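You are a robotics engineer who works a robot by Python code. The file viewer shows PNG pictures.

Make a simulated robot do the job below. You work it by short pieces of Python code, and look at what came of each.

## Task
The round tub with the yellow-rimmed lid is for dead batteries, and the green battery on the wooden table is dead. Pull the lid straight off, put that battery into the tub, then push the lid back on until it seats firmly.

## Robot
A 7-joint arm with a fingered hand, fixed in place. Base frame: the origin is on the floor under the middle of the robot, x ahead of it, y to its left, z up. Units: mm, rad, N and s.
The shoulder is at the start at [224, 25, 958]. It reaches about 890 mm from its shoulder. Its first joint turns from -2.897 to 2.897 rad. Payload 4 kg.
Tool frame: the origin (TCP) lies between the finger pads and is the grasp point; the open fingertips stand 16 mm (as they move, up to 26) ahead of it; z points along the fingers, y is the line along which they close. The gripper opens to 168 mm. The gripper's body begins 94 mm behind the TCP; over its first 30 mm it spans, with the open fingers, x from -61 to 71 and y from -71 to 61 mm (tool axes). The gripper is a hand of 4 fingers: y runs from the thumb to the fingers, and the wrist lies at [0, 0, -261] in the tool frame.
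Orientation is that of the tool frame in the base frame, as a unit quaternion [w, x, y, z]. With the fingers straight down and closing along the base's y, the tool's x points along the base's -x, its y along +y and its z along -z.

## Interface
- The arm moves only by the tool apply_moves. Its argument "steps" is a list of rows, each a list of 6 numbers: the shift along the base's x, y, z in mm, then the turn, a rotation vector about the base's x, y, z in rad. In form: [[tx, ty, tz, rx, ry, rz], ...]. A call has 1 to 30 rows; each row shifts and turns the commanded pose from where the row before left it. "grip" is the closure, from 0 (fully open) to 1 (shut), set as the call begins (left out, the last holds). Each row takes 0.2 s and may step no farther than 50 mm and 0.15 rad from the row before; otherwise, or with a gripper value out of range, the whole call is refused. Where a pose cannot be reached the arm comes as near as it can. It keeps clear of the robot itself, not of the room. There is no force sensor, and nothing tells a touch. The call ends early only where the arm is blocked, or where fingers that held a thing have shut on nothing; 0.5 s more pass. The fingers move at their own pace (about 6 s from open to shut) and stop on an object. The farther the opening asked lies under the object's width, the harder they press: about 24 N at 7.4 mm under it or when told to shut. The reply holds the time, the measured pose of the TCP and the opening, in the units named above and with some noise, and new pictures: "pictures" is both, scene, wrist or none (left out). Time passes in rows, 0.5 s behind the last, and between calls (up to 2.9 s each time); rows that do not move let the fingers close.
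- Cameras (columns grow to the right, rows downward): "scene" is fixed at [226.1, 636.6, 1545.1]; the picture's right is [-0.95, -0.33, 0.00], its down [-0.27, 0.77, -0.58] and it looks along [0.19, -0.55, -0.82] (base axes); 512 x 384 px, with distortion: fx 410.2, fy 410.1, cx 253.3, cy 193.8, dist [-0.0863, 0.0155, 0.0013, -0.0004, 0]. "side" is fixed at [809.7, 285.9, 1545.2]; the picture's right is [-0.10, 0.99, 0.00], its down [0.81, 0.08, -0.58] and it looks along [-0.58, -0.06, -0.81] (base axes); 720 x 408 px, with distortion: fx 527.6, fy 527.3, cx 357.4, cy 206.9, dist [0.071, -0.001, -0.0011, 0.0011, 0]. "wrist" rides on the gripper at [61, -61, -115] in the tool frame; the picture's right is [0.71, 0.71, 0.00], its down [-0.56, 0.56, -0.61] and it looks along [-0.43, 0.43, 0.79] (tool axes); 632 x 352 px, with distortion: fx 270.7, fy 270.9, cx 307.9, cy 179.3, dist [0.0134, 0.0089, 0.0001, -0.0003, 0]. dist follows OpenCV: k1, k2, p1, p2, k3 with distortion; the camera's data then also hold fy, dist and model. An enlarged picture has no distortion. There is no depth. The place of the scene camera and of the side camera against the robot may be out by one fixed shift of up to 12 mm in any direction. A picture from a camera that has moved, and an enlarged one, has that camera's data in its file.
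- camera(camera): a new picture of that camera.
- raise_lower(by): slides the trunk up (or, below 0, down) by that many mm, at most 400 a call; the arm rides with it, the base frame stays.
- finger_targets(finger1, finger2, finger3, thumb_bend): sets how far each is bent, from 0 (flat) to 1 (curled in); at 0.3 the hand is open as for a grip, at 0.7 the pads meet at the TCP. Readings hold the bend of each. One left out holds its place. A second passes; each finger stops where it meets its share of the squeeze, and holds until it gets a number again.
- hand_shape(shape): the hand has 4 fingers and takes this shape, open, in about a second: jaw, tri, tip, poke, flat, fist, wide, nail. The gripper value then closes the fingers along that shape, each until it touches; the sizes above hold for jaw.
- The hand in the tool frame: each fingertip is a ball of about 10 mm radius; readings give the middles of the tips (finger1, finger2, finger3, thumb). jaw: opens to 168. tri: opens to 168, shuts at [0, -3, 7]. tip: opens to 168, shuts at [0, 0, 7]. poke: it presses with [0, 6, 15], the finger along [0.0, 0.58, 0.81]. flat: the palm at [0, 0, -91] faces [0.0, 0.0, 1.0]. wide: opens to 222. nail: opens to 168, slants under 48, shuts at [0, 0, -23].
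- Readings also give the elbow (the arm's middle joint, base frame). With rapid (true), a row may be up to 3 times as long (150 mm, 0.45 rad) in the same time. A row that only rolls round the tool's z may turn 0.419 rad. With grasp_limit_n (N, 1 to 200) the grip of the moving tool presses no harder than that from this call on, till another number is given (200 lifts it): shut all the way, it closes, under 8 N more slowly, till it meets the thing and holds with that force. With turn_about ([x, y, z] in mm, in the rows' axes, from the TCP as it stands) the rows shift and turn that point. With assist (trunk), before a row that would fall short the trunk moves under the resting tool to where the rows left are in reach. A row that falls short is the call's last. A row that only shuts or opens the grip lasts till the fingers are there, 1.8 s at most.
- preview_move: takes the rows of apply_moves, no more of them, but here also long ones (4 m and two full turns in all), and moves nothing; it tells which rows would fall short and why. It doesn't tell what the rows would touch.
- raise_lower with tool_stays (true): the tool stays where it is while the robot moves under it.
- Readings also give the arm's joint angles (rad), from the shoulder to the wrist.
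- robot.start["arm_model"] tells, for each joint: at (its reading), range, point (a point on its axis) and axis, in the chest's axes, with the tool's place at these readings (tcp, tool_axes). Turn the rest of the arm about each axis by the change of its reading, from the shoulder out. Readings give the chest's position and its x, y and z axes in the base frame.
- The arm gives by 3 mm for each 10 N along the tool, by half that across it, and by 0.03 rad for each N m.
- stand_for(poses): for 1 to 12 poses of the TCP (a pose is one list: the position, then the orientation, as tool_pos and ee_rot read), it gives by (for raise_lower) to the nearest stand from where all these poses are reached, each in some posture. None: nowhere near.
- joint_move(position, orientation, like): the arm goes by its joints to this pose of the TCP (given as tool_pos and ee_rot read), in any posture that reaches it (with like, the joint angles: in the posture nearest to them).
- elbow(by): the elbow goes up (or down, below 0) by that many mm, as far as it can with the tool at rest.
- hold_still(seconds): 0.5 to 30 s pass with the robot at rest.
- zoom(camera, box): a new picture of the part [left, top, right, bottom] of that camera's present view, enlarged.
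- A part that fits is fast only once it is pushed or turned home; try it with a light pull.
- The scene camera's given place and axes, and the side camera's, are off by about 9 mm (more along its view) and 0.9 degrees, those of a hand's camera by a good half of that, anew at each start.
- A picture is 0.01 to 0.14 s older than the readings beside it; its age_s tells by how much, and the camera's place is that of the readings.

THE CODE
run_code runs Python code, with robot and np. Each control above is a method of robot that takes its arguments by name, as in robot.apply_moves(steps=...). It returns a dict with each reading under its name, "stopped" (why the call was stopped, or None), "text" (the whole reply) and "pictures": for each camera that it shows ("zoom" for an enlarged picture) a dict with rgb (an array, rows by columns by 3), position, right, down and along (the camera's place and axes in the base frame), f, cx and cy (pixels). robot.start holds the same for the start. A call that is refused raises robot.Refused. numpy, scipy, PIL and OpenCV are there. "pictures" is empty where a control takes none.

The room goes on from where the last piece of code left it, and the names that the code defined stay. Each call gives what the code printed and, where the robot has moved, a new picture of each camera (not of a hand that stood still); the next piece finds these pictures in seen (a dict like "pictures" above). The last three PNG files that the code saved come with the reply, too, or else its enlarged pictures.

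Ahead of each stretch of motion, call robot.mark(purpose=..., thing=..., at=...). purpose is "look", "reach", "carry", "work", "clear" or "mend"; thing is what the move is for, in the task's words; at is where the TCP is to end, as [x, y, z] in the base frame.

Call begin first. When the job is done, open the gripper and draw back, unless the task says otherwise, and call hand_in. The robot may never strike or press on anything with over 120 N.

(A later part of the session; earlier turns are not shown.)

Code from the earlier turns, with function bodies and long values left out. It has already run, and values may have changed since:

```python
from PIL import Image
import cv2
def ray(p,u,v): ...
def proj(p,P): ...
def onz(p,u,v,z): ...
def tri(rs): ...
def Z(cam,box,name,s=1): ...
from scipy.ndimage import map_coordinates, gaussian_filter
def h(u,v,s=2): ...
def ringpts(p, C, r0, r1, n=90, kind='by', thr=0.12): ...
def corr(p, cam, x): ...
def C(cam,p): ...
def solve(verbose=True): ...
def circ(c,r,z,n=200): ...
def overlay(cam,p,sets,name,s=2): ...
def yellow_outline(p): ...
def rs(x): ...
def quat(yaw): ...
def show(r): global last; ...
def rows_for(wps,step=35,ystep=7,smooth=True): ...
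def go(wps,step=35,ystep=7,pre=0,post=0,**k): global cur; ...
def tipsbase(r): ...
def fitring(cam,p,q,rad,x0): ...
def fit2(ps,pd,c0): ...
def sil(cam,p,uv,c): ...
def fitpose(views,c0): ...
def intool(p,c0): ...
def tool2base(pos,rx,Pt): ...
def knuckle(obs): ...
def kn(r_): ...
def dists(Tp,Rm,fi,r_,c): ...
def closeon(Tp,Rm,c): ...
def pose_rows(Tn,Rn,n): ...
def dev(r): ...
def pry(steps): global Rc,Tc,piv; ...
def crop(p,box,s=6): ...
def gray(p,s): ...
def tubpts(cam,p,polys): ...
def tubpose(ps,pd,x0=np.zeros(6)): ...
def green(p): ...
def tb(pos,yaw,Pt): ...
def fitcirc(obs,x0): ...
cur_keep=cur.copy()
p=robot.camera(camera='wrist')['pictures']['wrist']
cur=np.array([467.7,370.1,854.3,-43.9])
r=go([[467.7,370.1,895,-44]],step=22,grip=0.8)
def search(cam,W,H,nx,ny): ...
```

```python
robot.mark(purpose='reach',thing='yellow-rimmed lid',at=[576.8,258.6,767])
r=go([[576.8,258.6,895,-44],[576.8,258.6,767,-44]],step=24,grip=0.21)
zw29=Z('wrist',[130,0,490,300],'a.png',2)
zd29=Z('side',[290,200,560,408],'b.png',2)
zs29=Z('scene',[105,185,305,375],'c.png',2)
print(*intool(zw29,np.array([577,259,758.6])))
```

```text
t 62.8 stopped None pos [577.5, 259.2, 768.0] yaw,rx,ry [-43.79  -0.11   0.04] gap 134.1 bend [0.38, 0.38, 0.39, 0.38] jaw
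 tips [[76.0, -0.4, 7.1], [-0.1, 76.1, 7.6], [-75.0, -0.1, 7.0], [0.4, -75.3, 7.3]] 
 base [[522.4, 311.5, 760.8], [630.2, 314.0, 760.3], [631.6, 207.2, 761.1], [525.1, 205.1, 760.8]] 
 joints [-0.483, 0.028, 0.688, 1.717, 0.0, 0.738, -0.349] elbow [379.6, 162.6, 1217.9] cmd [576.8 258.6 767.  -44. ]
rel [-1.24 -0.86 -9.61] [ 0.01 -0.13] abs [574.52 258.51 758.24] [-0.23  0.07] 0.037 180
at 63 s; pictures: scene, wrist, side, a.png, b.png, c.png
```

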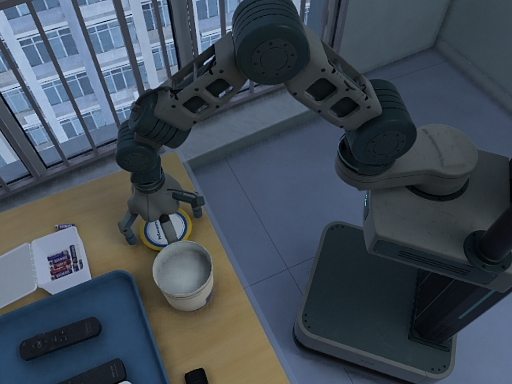

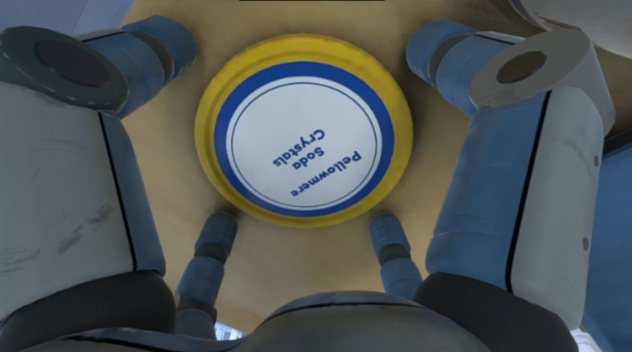

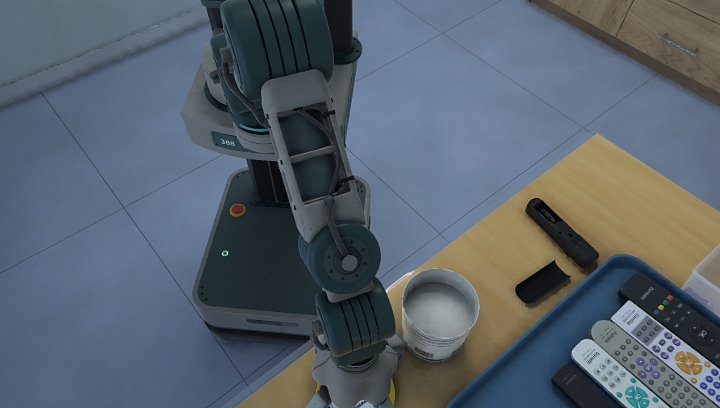

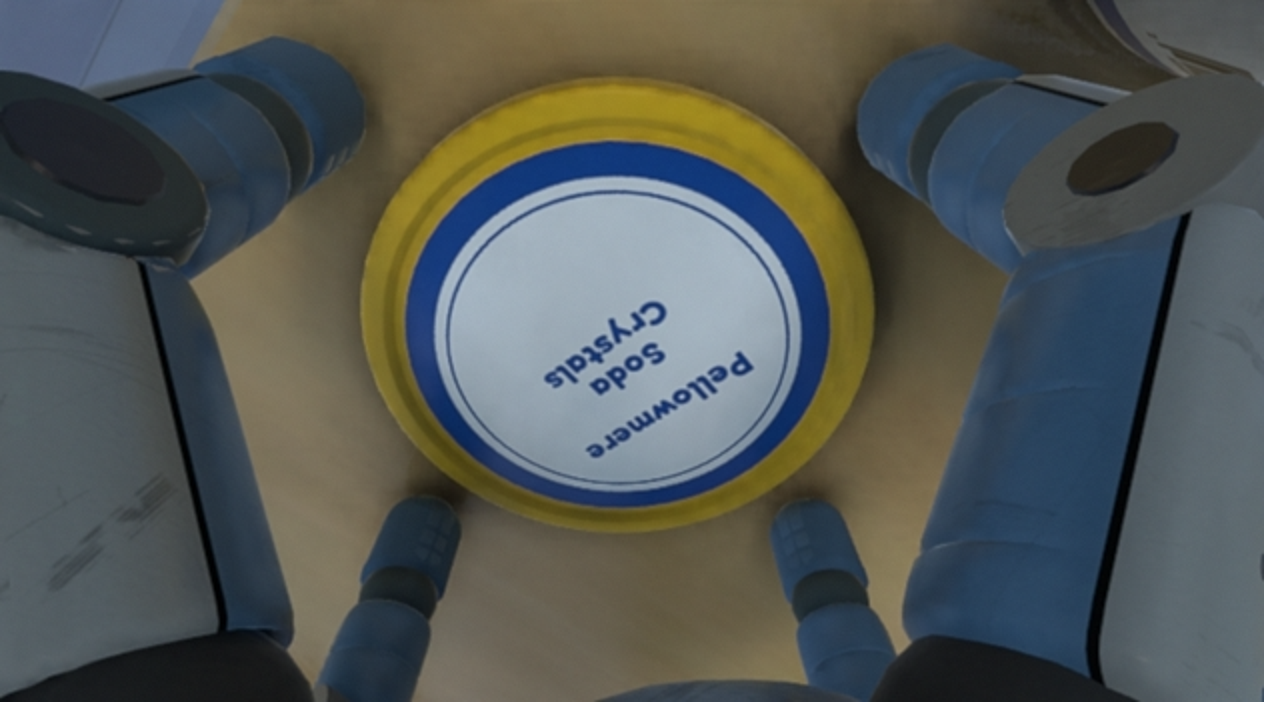

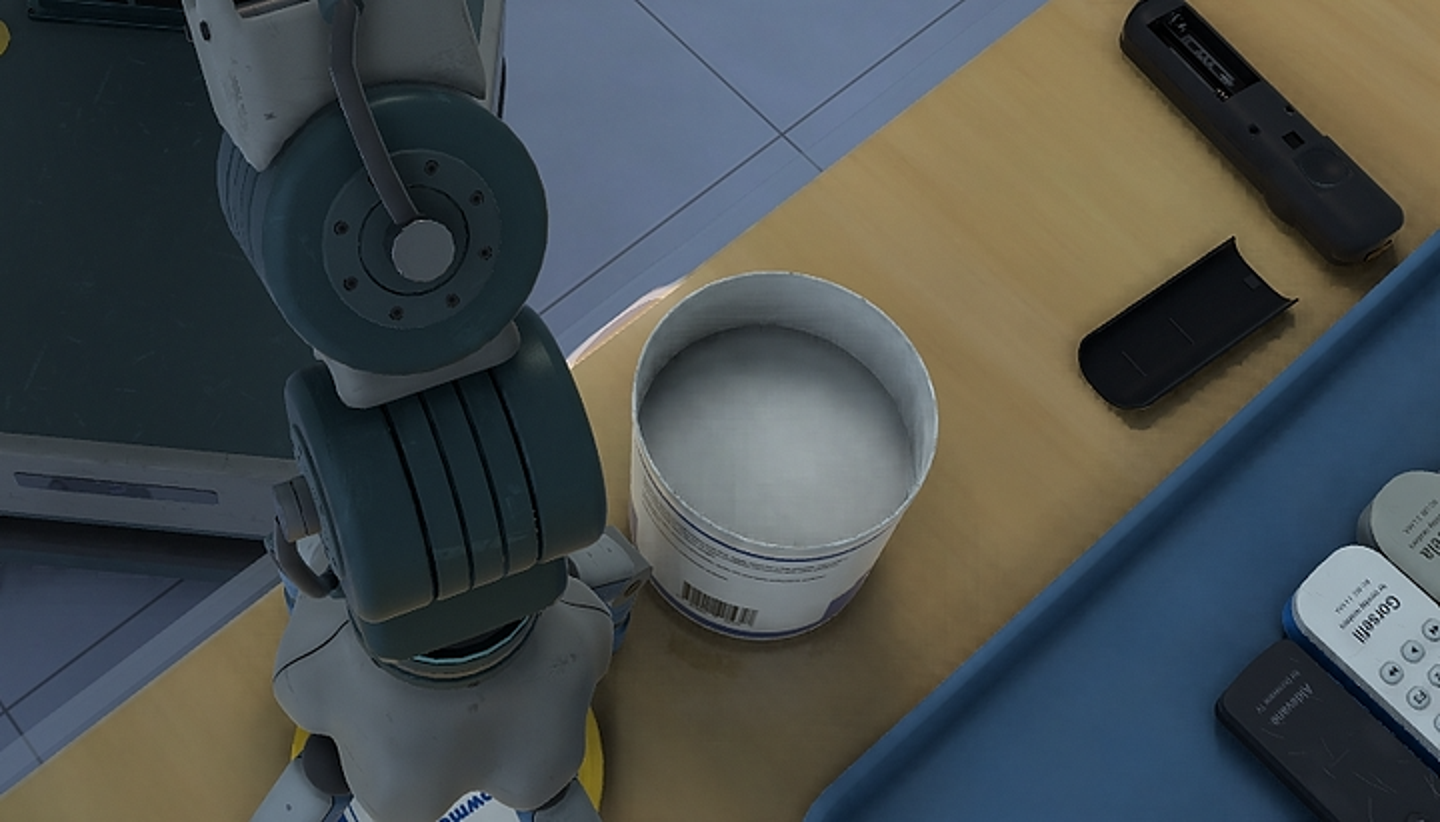

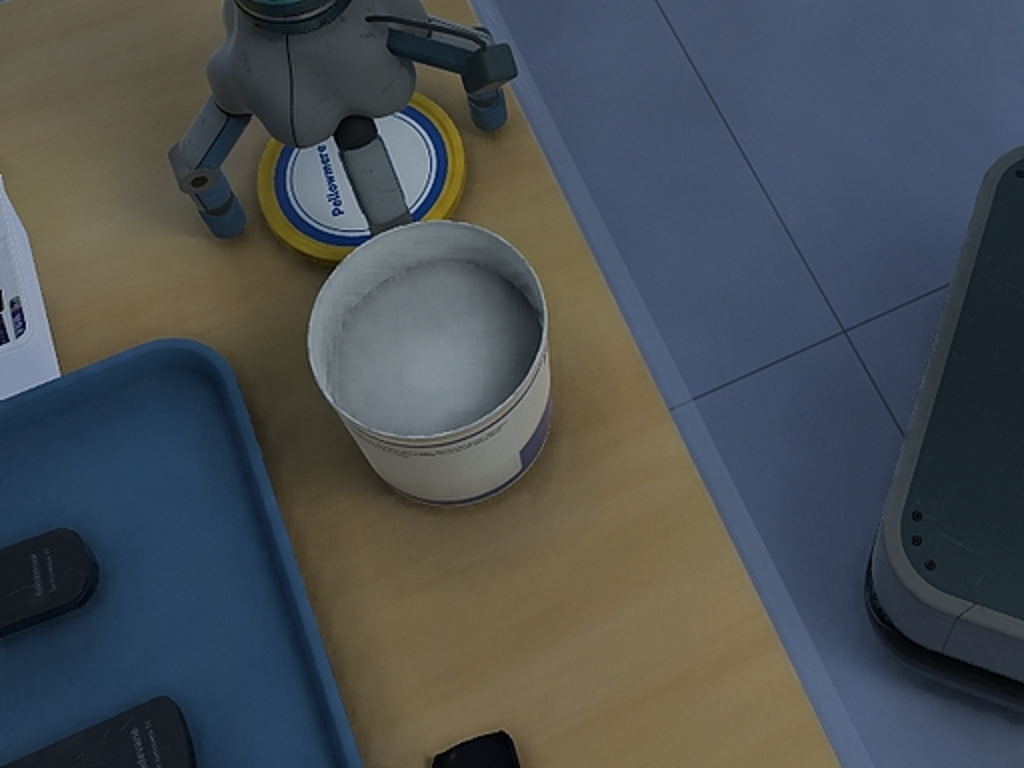

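```python
r=robot.apply_moves(steps=[[0]*6],grip=0.37,grasp_limit_n=6);show(r)
zw30=Z('wrist',[130,0,490,300],'a.png',2)
print(*intool(zw30,np.array([577,259,758.6])))
robot.mark(purpose='carry',thing='yellow-rimmed lid',at=[468,370.3,870])
r=go([[576.8,258.6,782,-44]],step=10)
zw31=Z('wrist',[130,0,490,300],'a.png',2)
print(*intool(zw31,np.array([577,259,772.6])))
```

```text
t 63.6 stopped None pos [577.5, 259.3, 768.2] yaw,rx,ry [-43.79  -0.11   0.04] gap 111.3 bend [0.43, 0.44, 0.44, 0.43] jaw
 tips [[65.3, 0.3, 7.7], [0.2, 64.7, 7.0], [-65.5, 0.8, 6.9], [0.4, -65.8, 6.0]] 
 base [[530.6, 304.7, 760.5], [622.1, 306.1, 761.1], [625.3, 214.5, 761.3], [531.7, 212.1, 762.3]] 
 joints [-0.483, 0.028, 0.686, 1.719, 0.0, 0.738, -0.349] elbow [379.6, 162.6, 1217.9] cmd [576.8 258.6 767.  -44. ]
rel [-0.51 -1.65 -9.82] [-0.03 -0.11] abs [574.48 257.49 758.18] [-0.24  0.08] 0.04 180
t 64.4 stopped None pos [577.5, 259.3, 781.7] yaw,rx,ry [-43.79  -0.11   0.04] gap 111.1 bend [0.43, 0.44, 0.44, 0.44] jaw
 tips [[65.3, 0.3, 7.7], [0.2, 64.7, 7.0], [-65.5, 0.8, 6.9], [0.4, -65.8, 6.0]] 
 base [[530.6, 304.7, 774.0], [622.1, 306.1, 774.6], [625.3, 214.5, 774.8], [531.7, 212.1, 775.8]] 
 joints [-0.483, 0.026, 0.651, 1.721, 0.0, 0.771, -0.349] elbow [376.5, 158.7, 1224.9] cmd [576.8 258.6 782.  -44. ]
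rel [ -0.52  -1.62 -10.21] [ 0.   -0.08] abs [575.76 256.71 771.71] [-0.18 -0.  ] 0.042 180
at 64 s; pictures: scene, wrist, side, a.png
```

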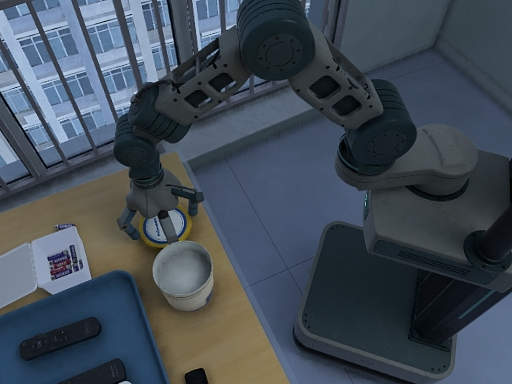

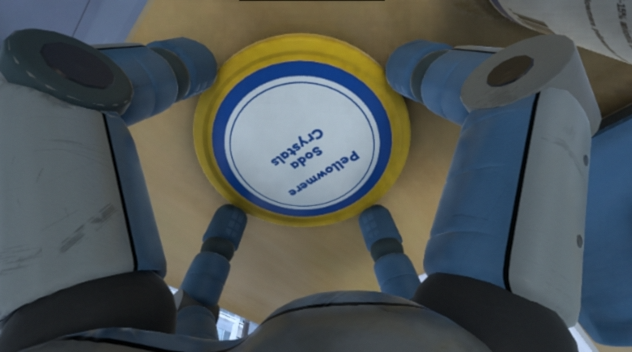

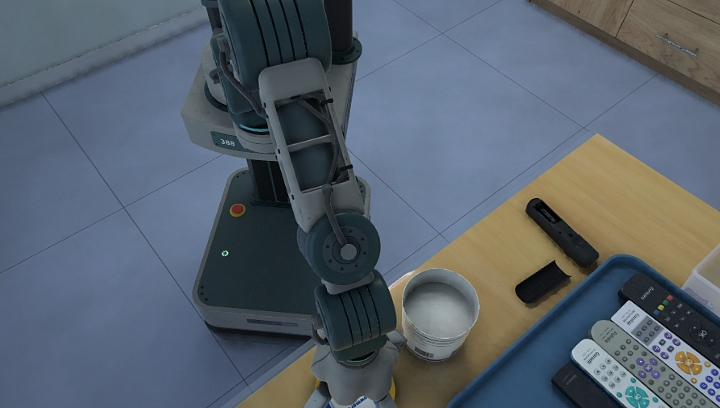

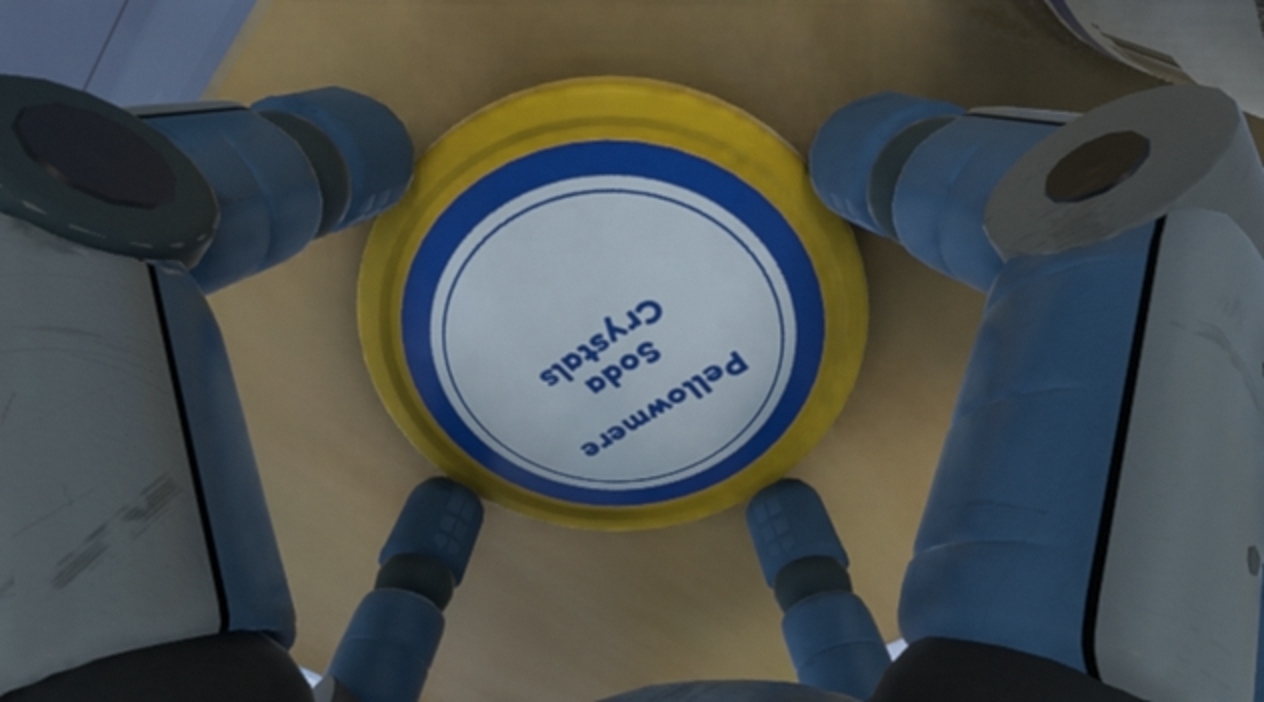

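```python
r=robot.hold_still(seconds=1.0);show(r)
zw32=Z('wrist',[130,0,490,300],'a.png',1)
print(*intool(zw32,np.array([577,259,772.6])))
```

```text
t 65.4 stopped None pos [577.6, 259.2, 781.5] yaw,rx,ry [-43.79  -0.11   0.04] gap 111.1 bend [0.43, 0.44, 0.44, 0.44] jaw
 tips [[65.3, 0.3, 7.7], [0.2, 64.7, 7.0], [-65.5, 0.8, 6.9], [0.4, -65.8, 6.0]] 
 base [[530.7, 304.6, 773.8], [622.2, 306.0, 774.4], [625.4, 214.4, 774.6], [531.8, 212.0, 775.6]] 
 joints [-0.483, 0.026, 0.651, 1.719, 0.0, 0.771, -0.349] elbow [376.5, 158.7, 1224.9] cmd [576.8 258.6 782.  -44. ]
rel [ -0.51  -1.62 -10.21] [-0.   -0.08] abs [575.83 256.68 771.59] [-0.19  0.02] 0.039 180
at 65 s; pictures: scene, wrist, side, a.png
```

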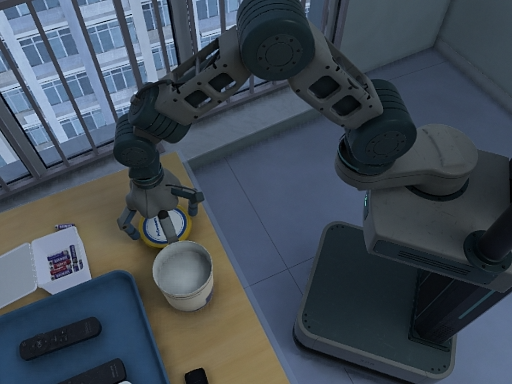

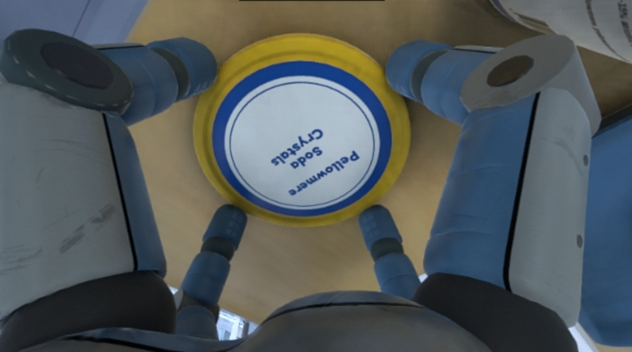

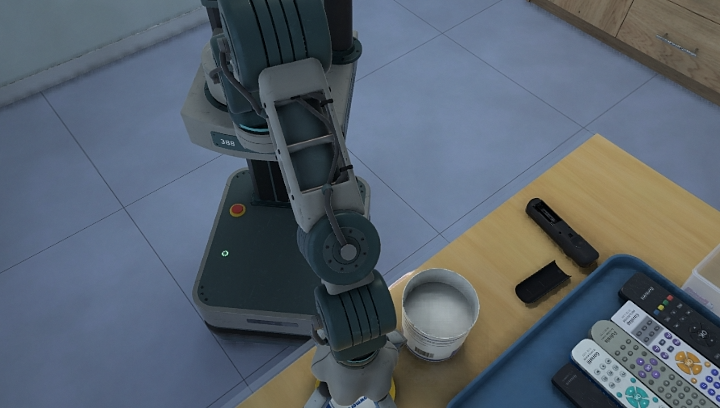

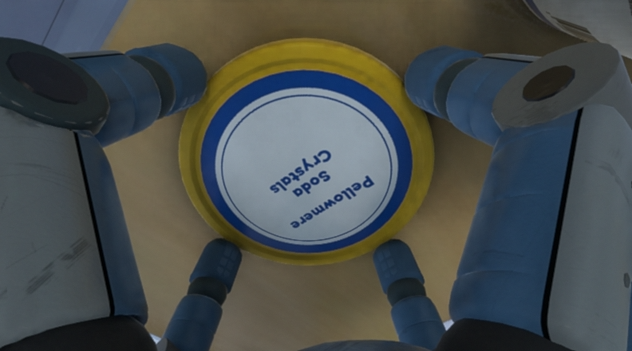

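```python
r=go([[576.8,258.6,897,-44],[468.3,370.7,897,-35],[468.3,370.7,882,-35]],step=22)
zs33=Z('scene',[125,215,255,325],'a.png',2)
zd33=Z('side',[365,235,515,375],'b.png',2)
zw33=Z('wrist',[130,0,490,300],'c.png',2)
o=intool(zw33,np.array([468,370,872]));print(*o)
print('lid',fitpose([('scene',zs33),('side',zd33)],o[4]));print('tub',tubpose(zs33,zd33,[-1.3,-1.2,0,0,0,0]))
```

```text
t 68.7 stopped None pos [470.2, 371.2, 882.5] yaw,rx,ry [-34.91   0.07   0.22] gap 111.1 bend [0.43, 0.44, 0.44, 0.44] jaw
 tips [[65.3, 0.3, 7.7], [0.2, 64.7, 7.0], [-65.5, 0.8, 6.9], [0.4, -65.8, 6.0]] 
 base [[416.8, 408.8, 875.0], [507.0, 424.4, 875.4], [524.3, 334.4, 875.3], [432.2, 317.5, 876.6]] 
 joints [-0.67, -0.093, 0.368, 1.778, -0.007, 0.998, -0.194] elbow [282.4, 192.7, 1271.6] cmd [468.3 370.7 882.  -35. ]
rel [ -0.5   -1.62 -10.3 ] [0.12 0.  ] abs [467.37 369.05 872.19] [0.04 0.28] 0.029 180
lid (array([468.94, 369.77, 872.31]), array([ 0.13, -0.06]), np.float64(0.033), 209)
tub (array([467.15, 369.05, 859.55]), array([ 0.87, -0.53, -0.37]), np.float64(0.20785539762427158))
at 69 s; pictures: scene, wrist, side, a.png, b.png, c.png
```

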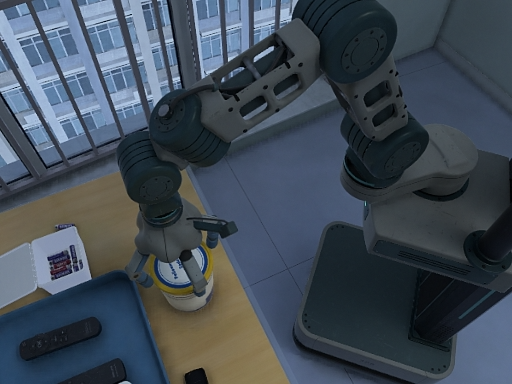

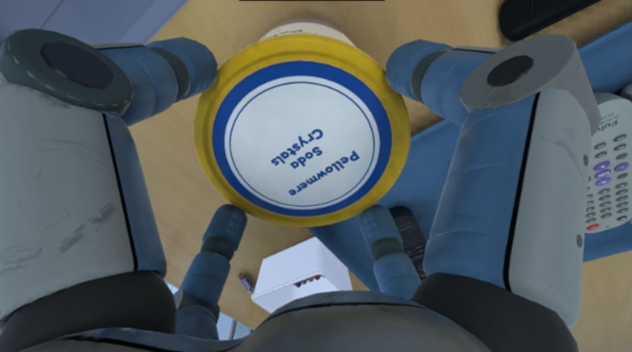

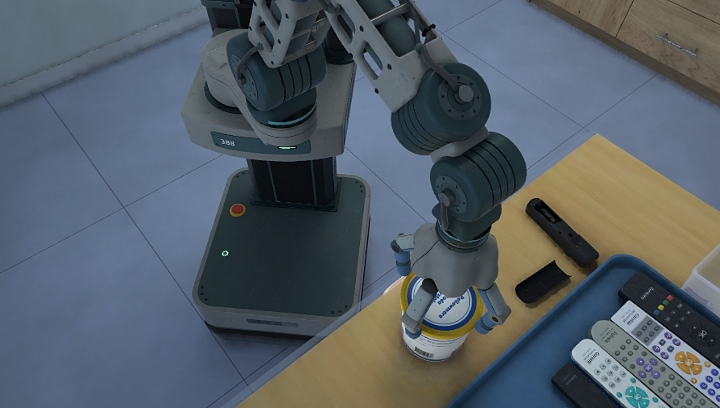

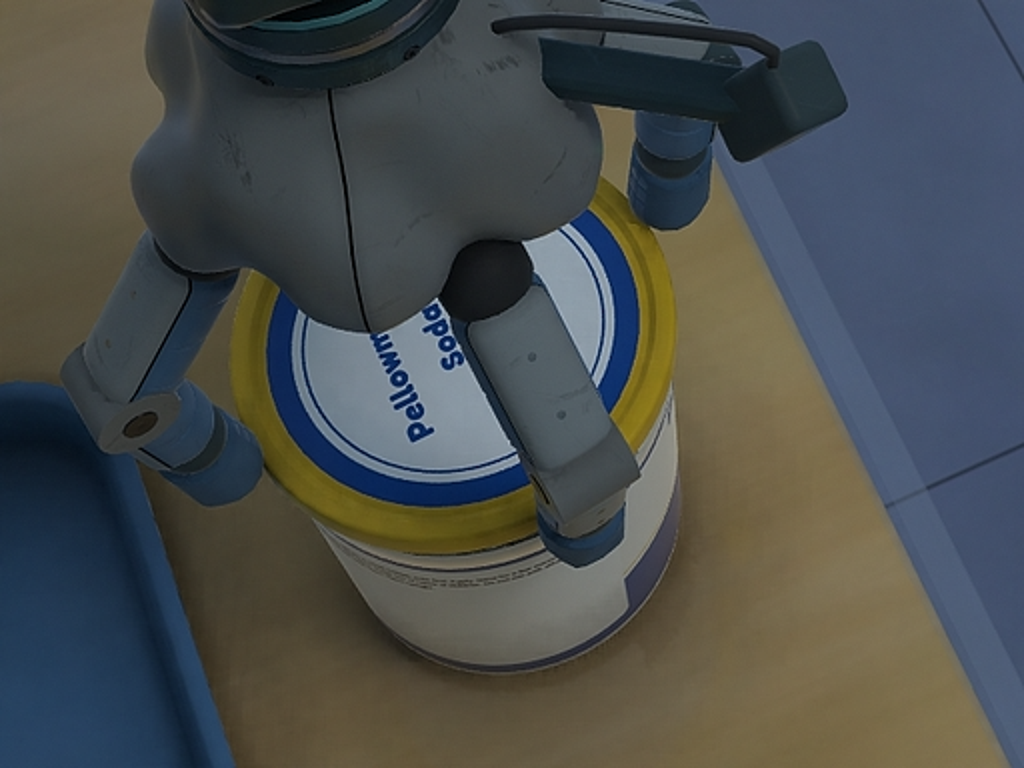

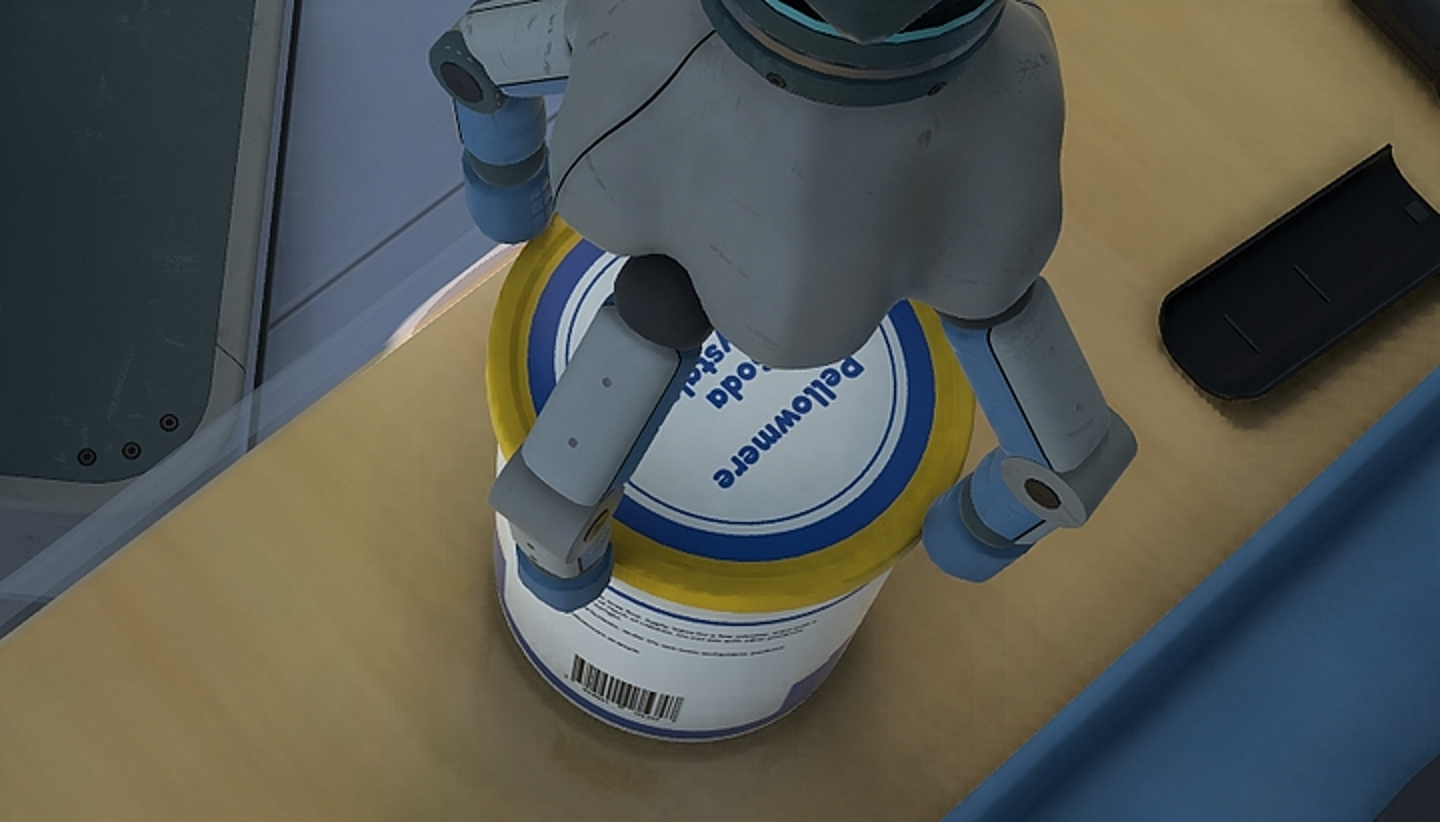

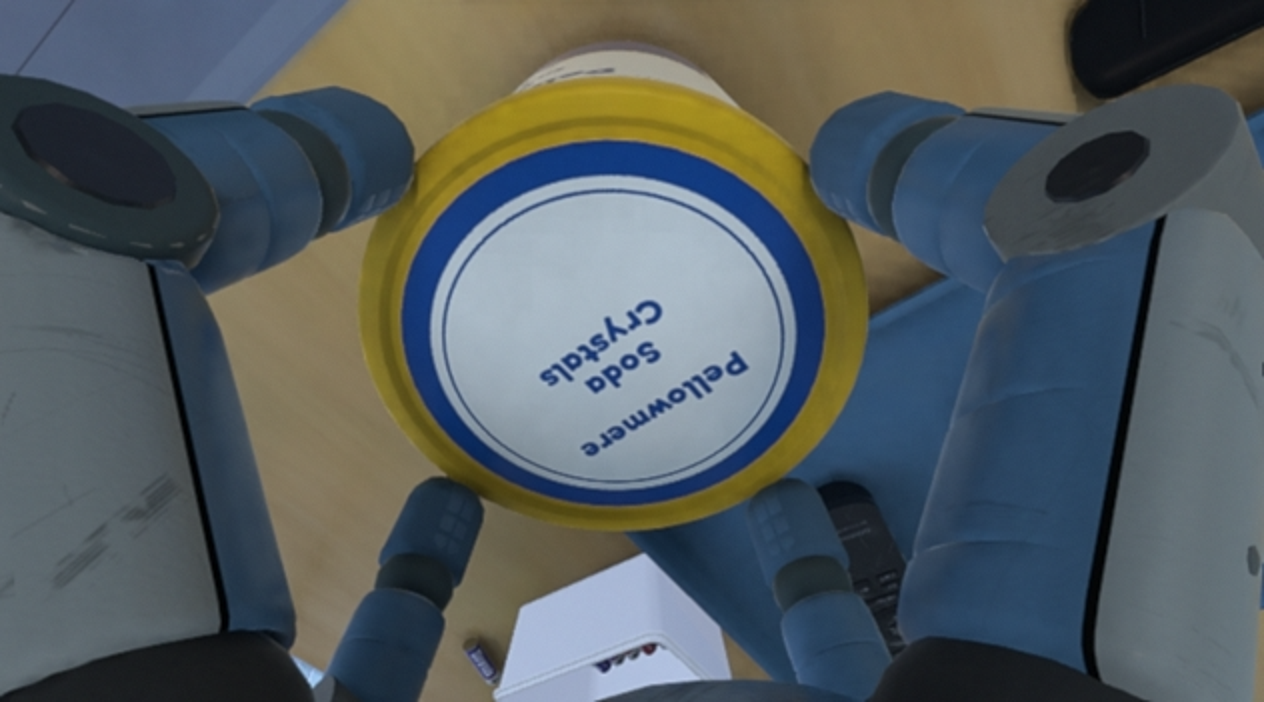

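```python
r=go([[467.5,371.2,878,-35],[467.5,371.2,870,-35]],step=4)
def look(z):
    ps=Z('scene',[125,215,255,325],'a.png',2);pd=Z('side',[365,235,515,375],'b.png',2);pw=Z('wrist',[130,0,490,300],'c.png',1)
    o=intool(pw,np.array([468,370,z]));print(*o)
    print('lid',fitpose([('scene',ps),('side',pd)],np.array([468.2,370.3,o[4][2]])));return ps,pd,pw
v34=look(861)
```

```text
t 70.1 stopped None pos [468.4, 370.8, 871.6] yaw,rx,ry [-34.91   0.07   0.22] gap 111.1 bend [0.43, 0.44, 0.44, 0.44] jaw
 tips [[65.3, 0.3, 7.7], [0.2, 64.7, 7.0], [-65.5, 0.8, 6.9], [0.4, -65.8, 6.0]] 
 base [[415.0, 408.4, 864.1], [505.2, 424.0, 864.5], [522.5, 334.0, 864.4], [430.4, 317.1, 865.7]] 
 joints [-0.67, -0.094, 0.386, 1.796, -0.005, 0.963, -0.192] elbow [285.9, 191.4, 1266.4] cmd [467.5 371.2 870.  -35. ]
rel [ -0.51  -1.59 -10.23] [ 0.11 -0.16] abs [466.34 369.73 860.94] [-0.05  0.04] 0.038 180
lid (array([468.22, 370.31, 860.99]), array([-0.03, -0.19]), np.float64(0.033), 208)
at 70 s; pictures: scene, wrist, side, a.png, b.png, c.png
```

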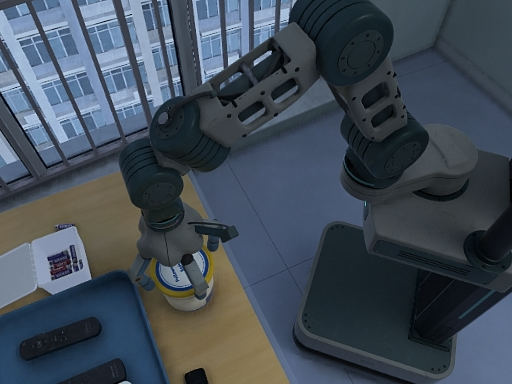

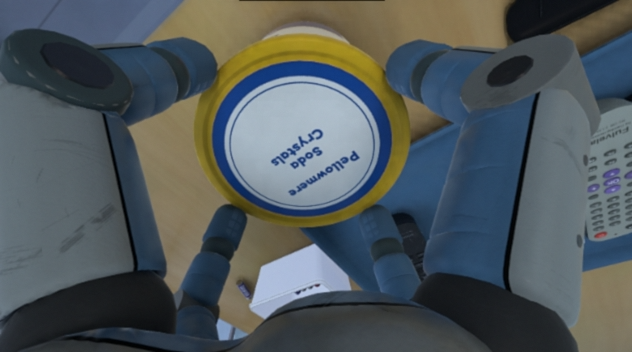

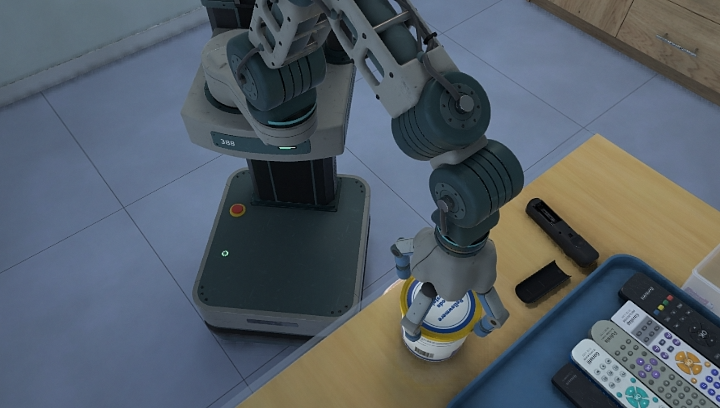

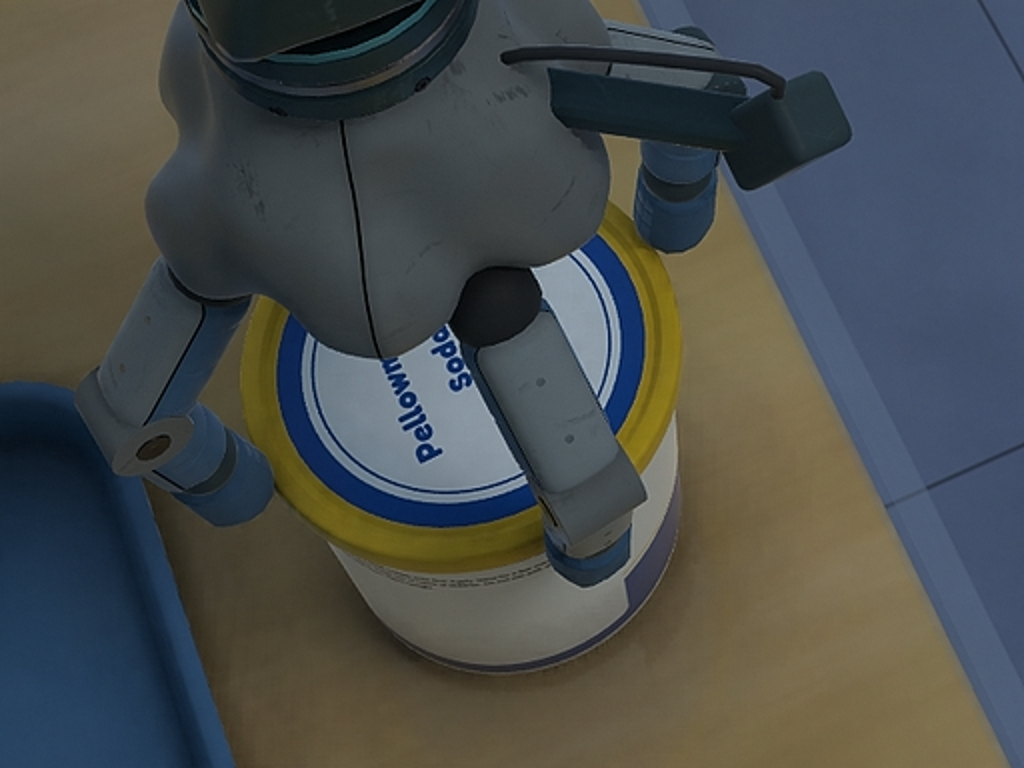

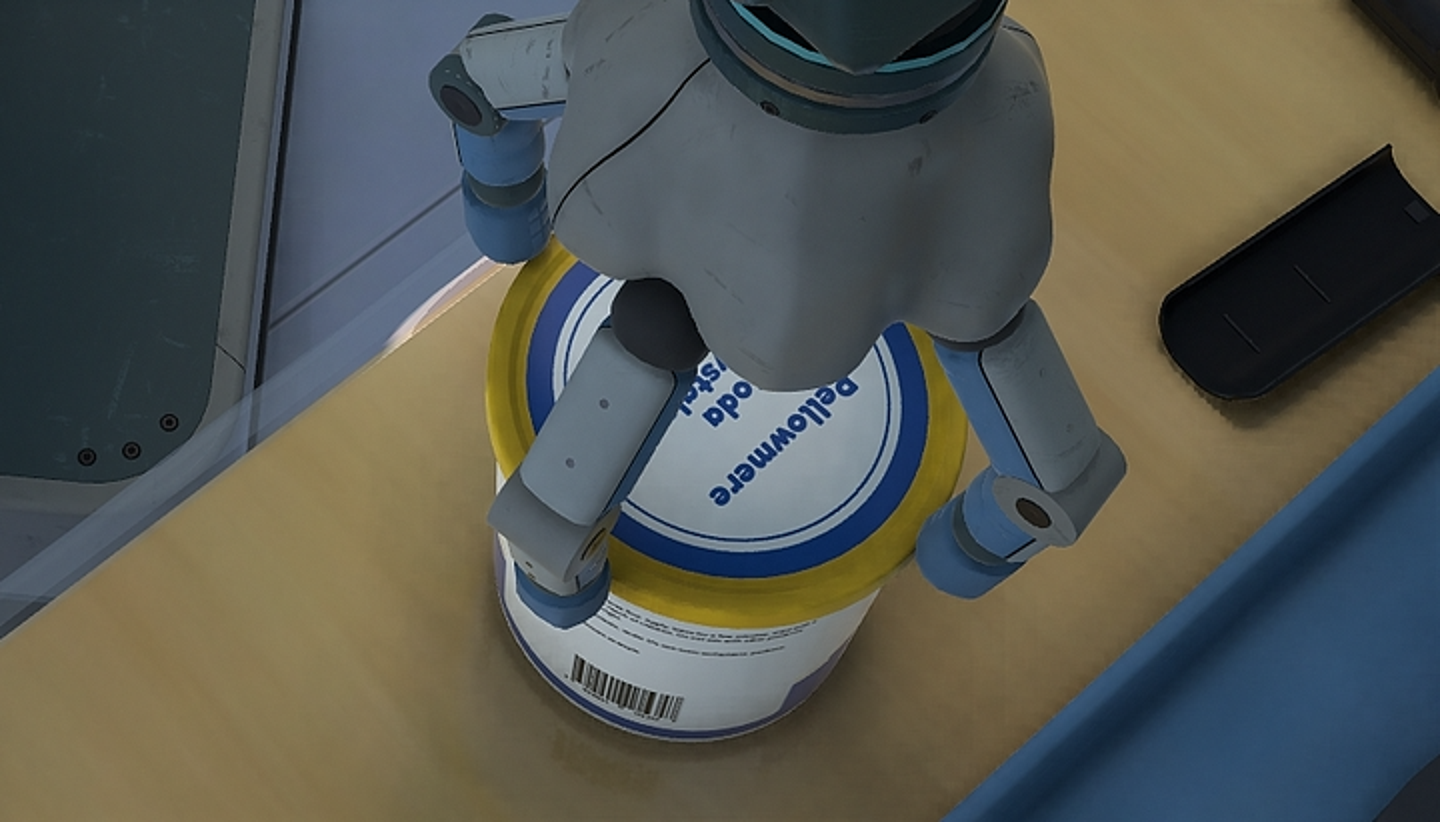

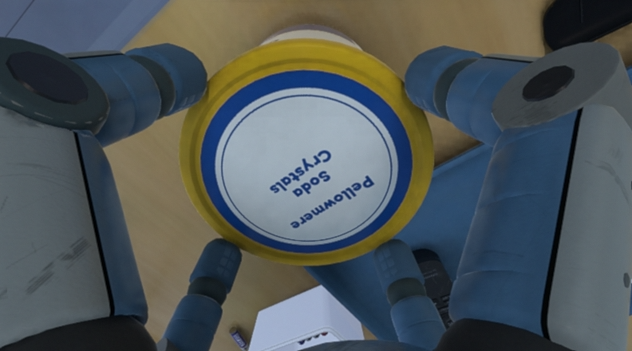

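```python
robot.mark(purpose='work',thing='yellow-rimmed lid',at=[467.5,371.2,861])
r=go([[467.5,371.2,860.5,-35]],step=2.5,pre=1,post=1,grip=0.45,grasp_limit_n=22)
v35=look(860)
```

```text
t 71.9 stopped None pos [469.4, 371.9, 875.0] yaw,rx,ry [-34.91   0.25   0.04] gap 91.9 bend [0.48, 0.49, 0.49, 0.47] jaw
 tips [[54.5, -0.8, 6.0], [0.3, 54.2, 6.2], [-54.8, 0.5, 6.1], [0.5, -55.4, 4.9]] 
 base [[424.2, 402.5, 869.2], [500.2, 416.5, 869.0], [514.6, 341.0, 868.7], [437.3, 326.8, 869.9]] 
 joints [-0.668, -0.094, 0.386, 1.787, -0.007, 0.967, -0.192] elbow [286.8, 192.5, 1263.4] cmd [467.5 371.2 860.5 -35. ]
rel [ -0.68  -2.37 -15.36] [-0.28 -0.14] abs [467.   369.03 858.47] [0.02 0.01] 0.035 149
lid (array([468.07, 370.02, 859.72]), array([ 0.02, -0.24]), np.float64(0.04), 169)
at 72 s; pictures: scene, wrist, side, a.png, b.png, c.png
```

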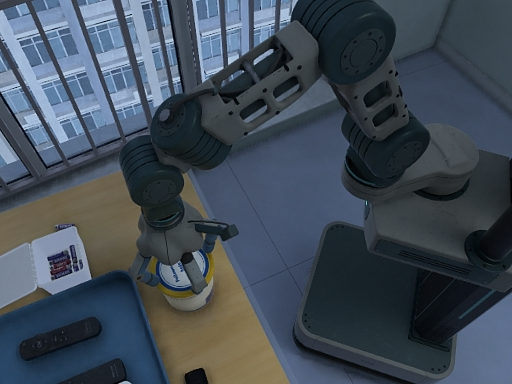

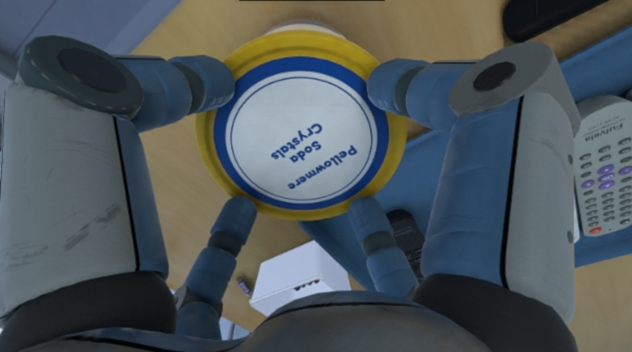

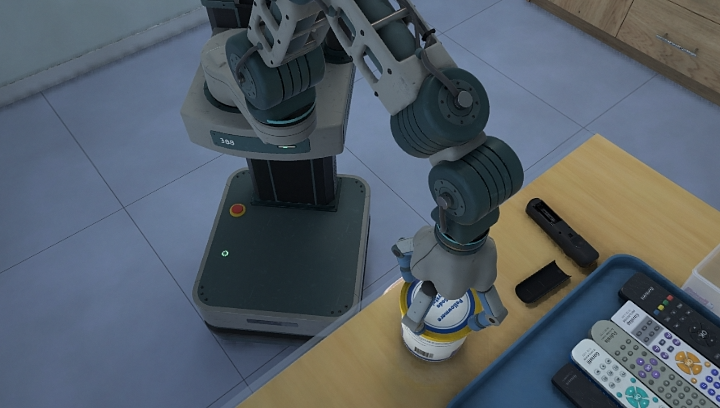

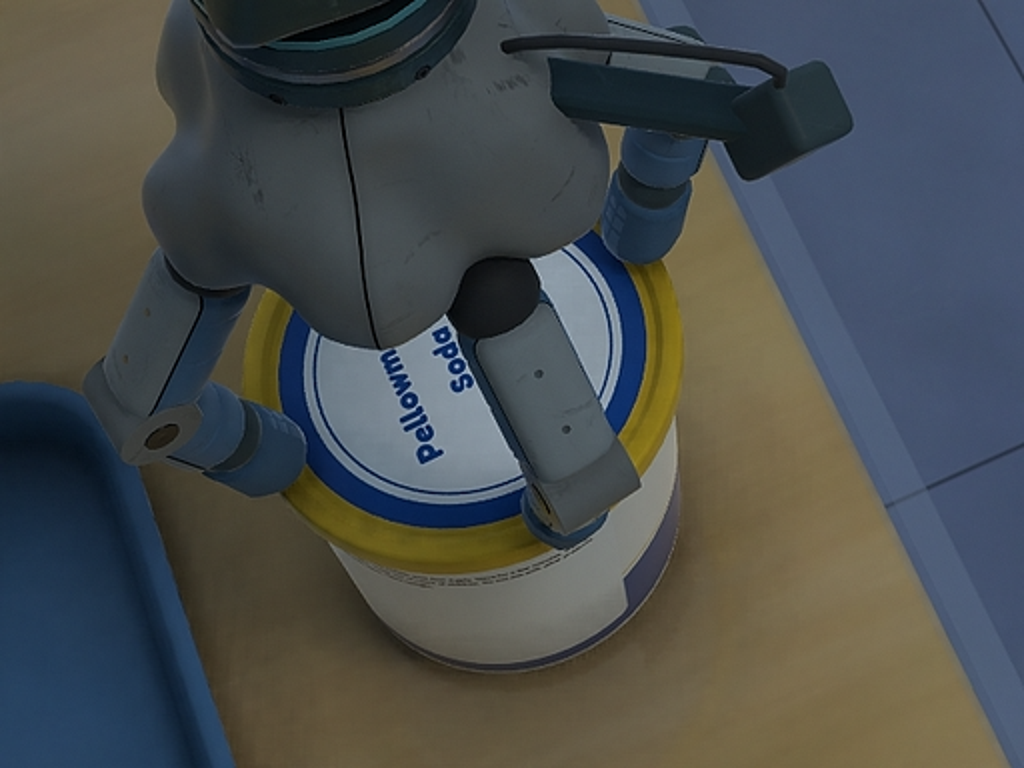

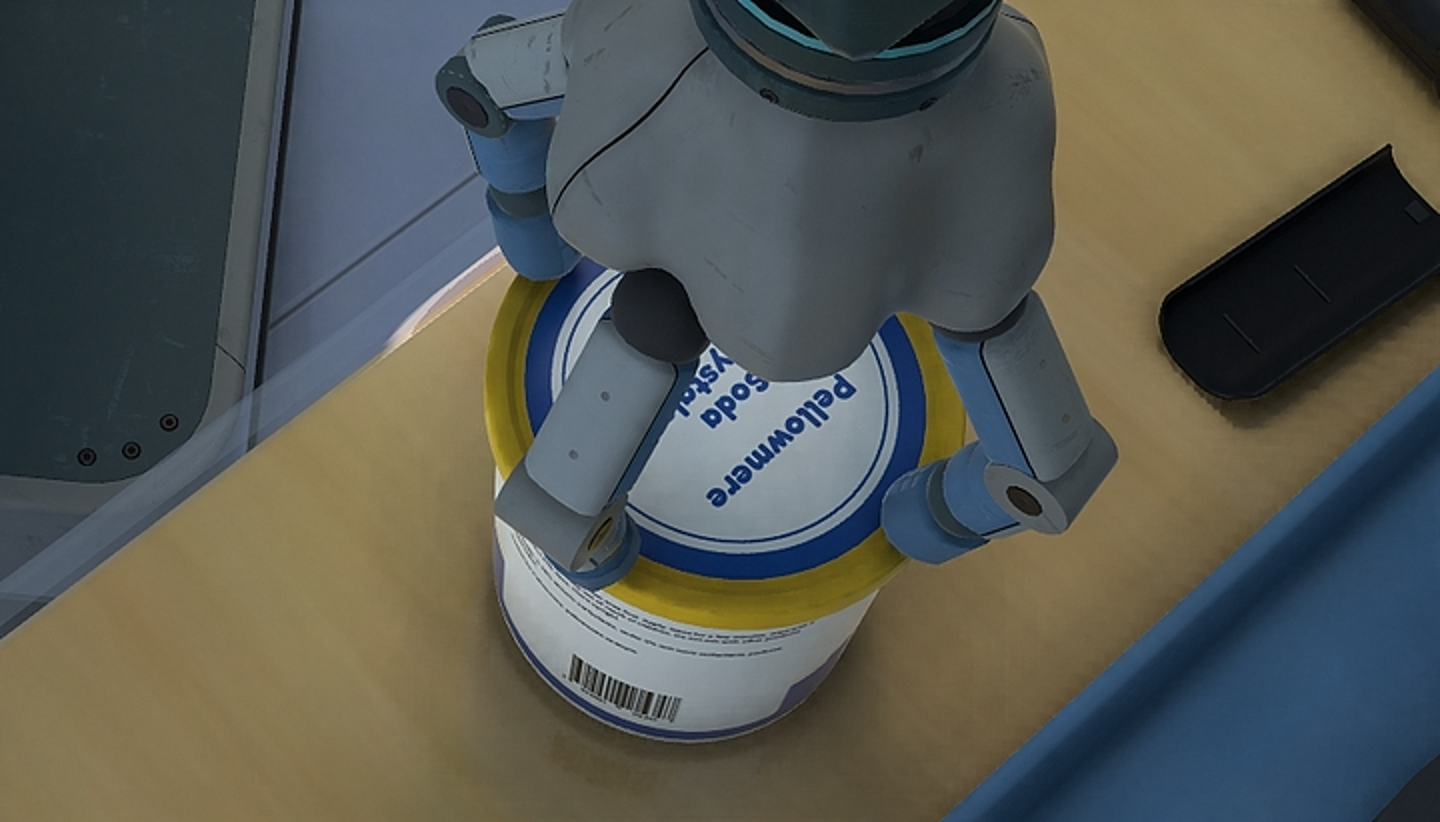

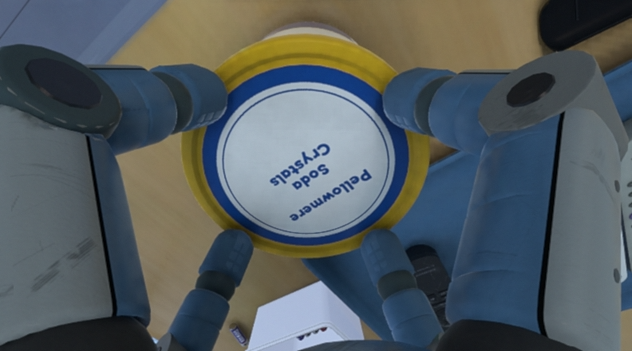

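```python
robot.mark(purpose='work',thing='yellow-rimmed lid',at=[467.5,370.3,878])
r=go([[467.5,370.5,878.5,-35]],step=7)
v36=look(860)
robot.mark(purpose='reach',thing='yellow-rimmed lid',at=[467.3,370,865])
r=robot.apply_moves(steps=[[0]*6],grip=0.26,grasp_limit_n=8);show(r)
r=go([[467.3,370,864.5,-35]],step=7)
r=robot.apply_moves(steps=[[0]*6],grip=0.38,grasp_limit_n=6);show(r)
v37=look(860)
```

```text
t 73.4 stopped stopped in row 5: the held thing left the tool; the commanded pose is now the measured one pos [468.2, 370.8, 878.7] yaw,rx,ry [-35.02   0.18   0.18] gap 88.8 bend [0.49, 0.49, 0.49, 0.49] jaw
 tips [[53.0, 0.5, 6.7], [-0.6, 53.1, 6.4], [-52.9, -0.1, 5.8], [0.2, -55.8, 6.1]] 
 base [[425.1, 401.6, 872.2], [499.1, 414.0, 872.3], [511.4, 340.4, 872.7], [436.0, 325.2, 872.6]] 
 joints [-0.667, -0.096, 0.368, 1.791, -0.007, 0.986, -0.19] elbow [284.7, 192.5, 1265.6] cmd [467.5 370.5 878.5 -35. ]
rel [ -0.83  -0.51 -19.31] [ 0.16 -0.17] abs [466.11 370.84 861.14] [0.03 0.02] 0.036 141
lid (array([468.08, 370.02, 859.76]), array([ 0.03, -0.25]), np.float64(0.045), 167)
t 74.2 stopped None pos [468.2, 370.9, 878.6] yaw,rx,ry [-35.02   0.18   0.18] gap 122.4 bend [0.41, 0.41, 0.41, 0.41] jaw
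 tips [[72.1, 0.1, 7.3], [0.1, 71.7, 5.4], [-71.1, -0.3, 7.0], [-0.6, -71.0, 6.6]] 
 base [[409.2, 412.4, 871.6], [509.2, 429.7, 873.3], [526.2, 329.9, 871.3], [427.9, 312.4, 871.9]] 
 joints [-0.667, -0.096, 0.368, 1.791, -0.007, 0.986, -0.19] elbow [284.7, 192.5, 1265.6] cmd [467.5 370.5 878.5 -35. ]
t 75.5 stopped None pos [468.0, 370.8, 864.8] yaw,rx,ry [-35.02   0.18   0.18] gap 122.4 bend [0.41, 0.41, 0.41, 0.41] jaw
 tips [[72.1, 0.1, 7.3], [0.1, 71.7, 5.4], [-71.1, -0.3, 7.0], [-0.6, -71.0, 6.6]] 
 base [[409.0, 412.3, 857.8], [509.0, 429.6, 859.5], [526.0, 329.8, 857.5], [427.7, 312.3, 858.1]] 
 joints [-0.665, -0.098, 0.393, 1.81, -0.007, 0.942, -0.19] elbow [289.4, 194.3, 1266.4] cmd [467.3 370.  864.5 -35. ]
t 76.6 stopped None pos [468.1, 370.8, 864.6] yaw,rx,ry [-34.91   0.07   0.22] gap 110.2 bend [0.43, 0.43, 0.44, 0.44] jaw
 tips [[66.2, 0.4, 6.1], [0.8, 66.0, 6.8], [-65.8, 0.1, 5.9], [0.5, -64.7, 6.3]] 
 base [[414.0, 409.0, 858.8], [505.2, 425.4, 857.7], [522.1, 333.2, 858.4], [430.6, 318.0, 858.4]] 
 joints [-0.665, -0.098, 0.393, 1.81, -0.007, 0.941, -0.192] elbow [289.4, 194.3, 1266.4] cmd [467.3 370.  864.5 -35. ]
rel [-0.76 -0.4  -4.83] [ 0.11 -0.23] abs [465.68 370.38 859.84] [0.   0.05] 0.035 180
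lid (array([468.08, 370.  , 859.79]), array([-0.02, -0.26]), np.float64(0.035), 198)
at 77 s; pictures: scene, wrist, side, a.png, b.png, c.png
```

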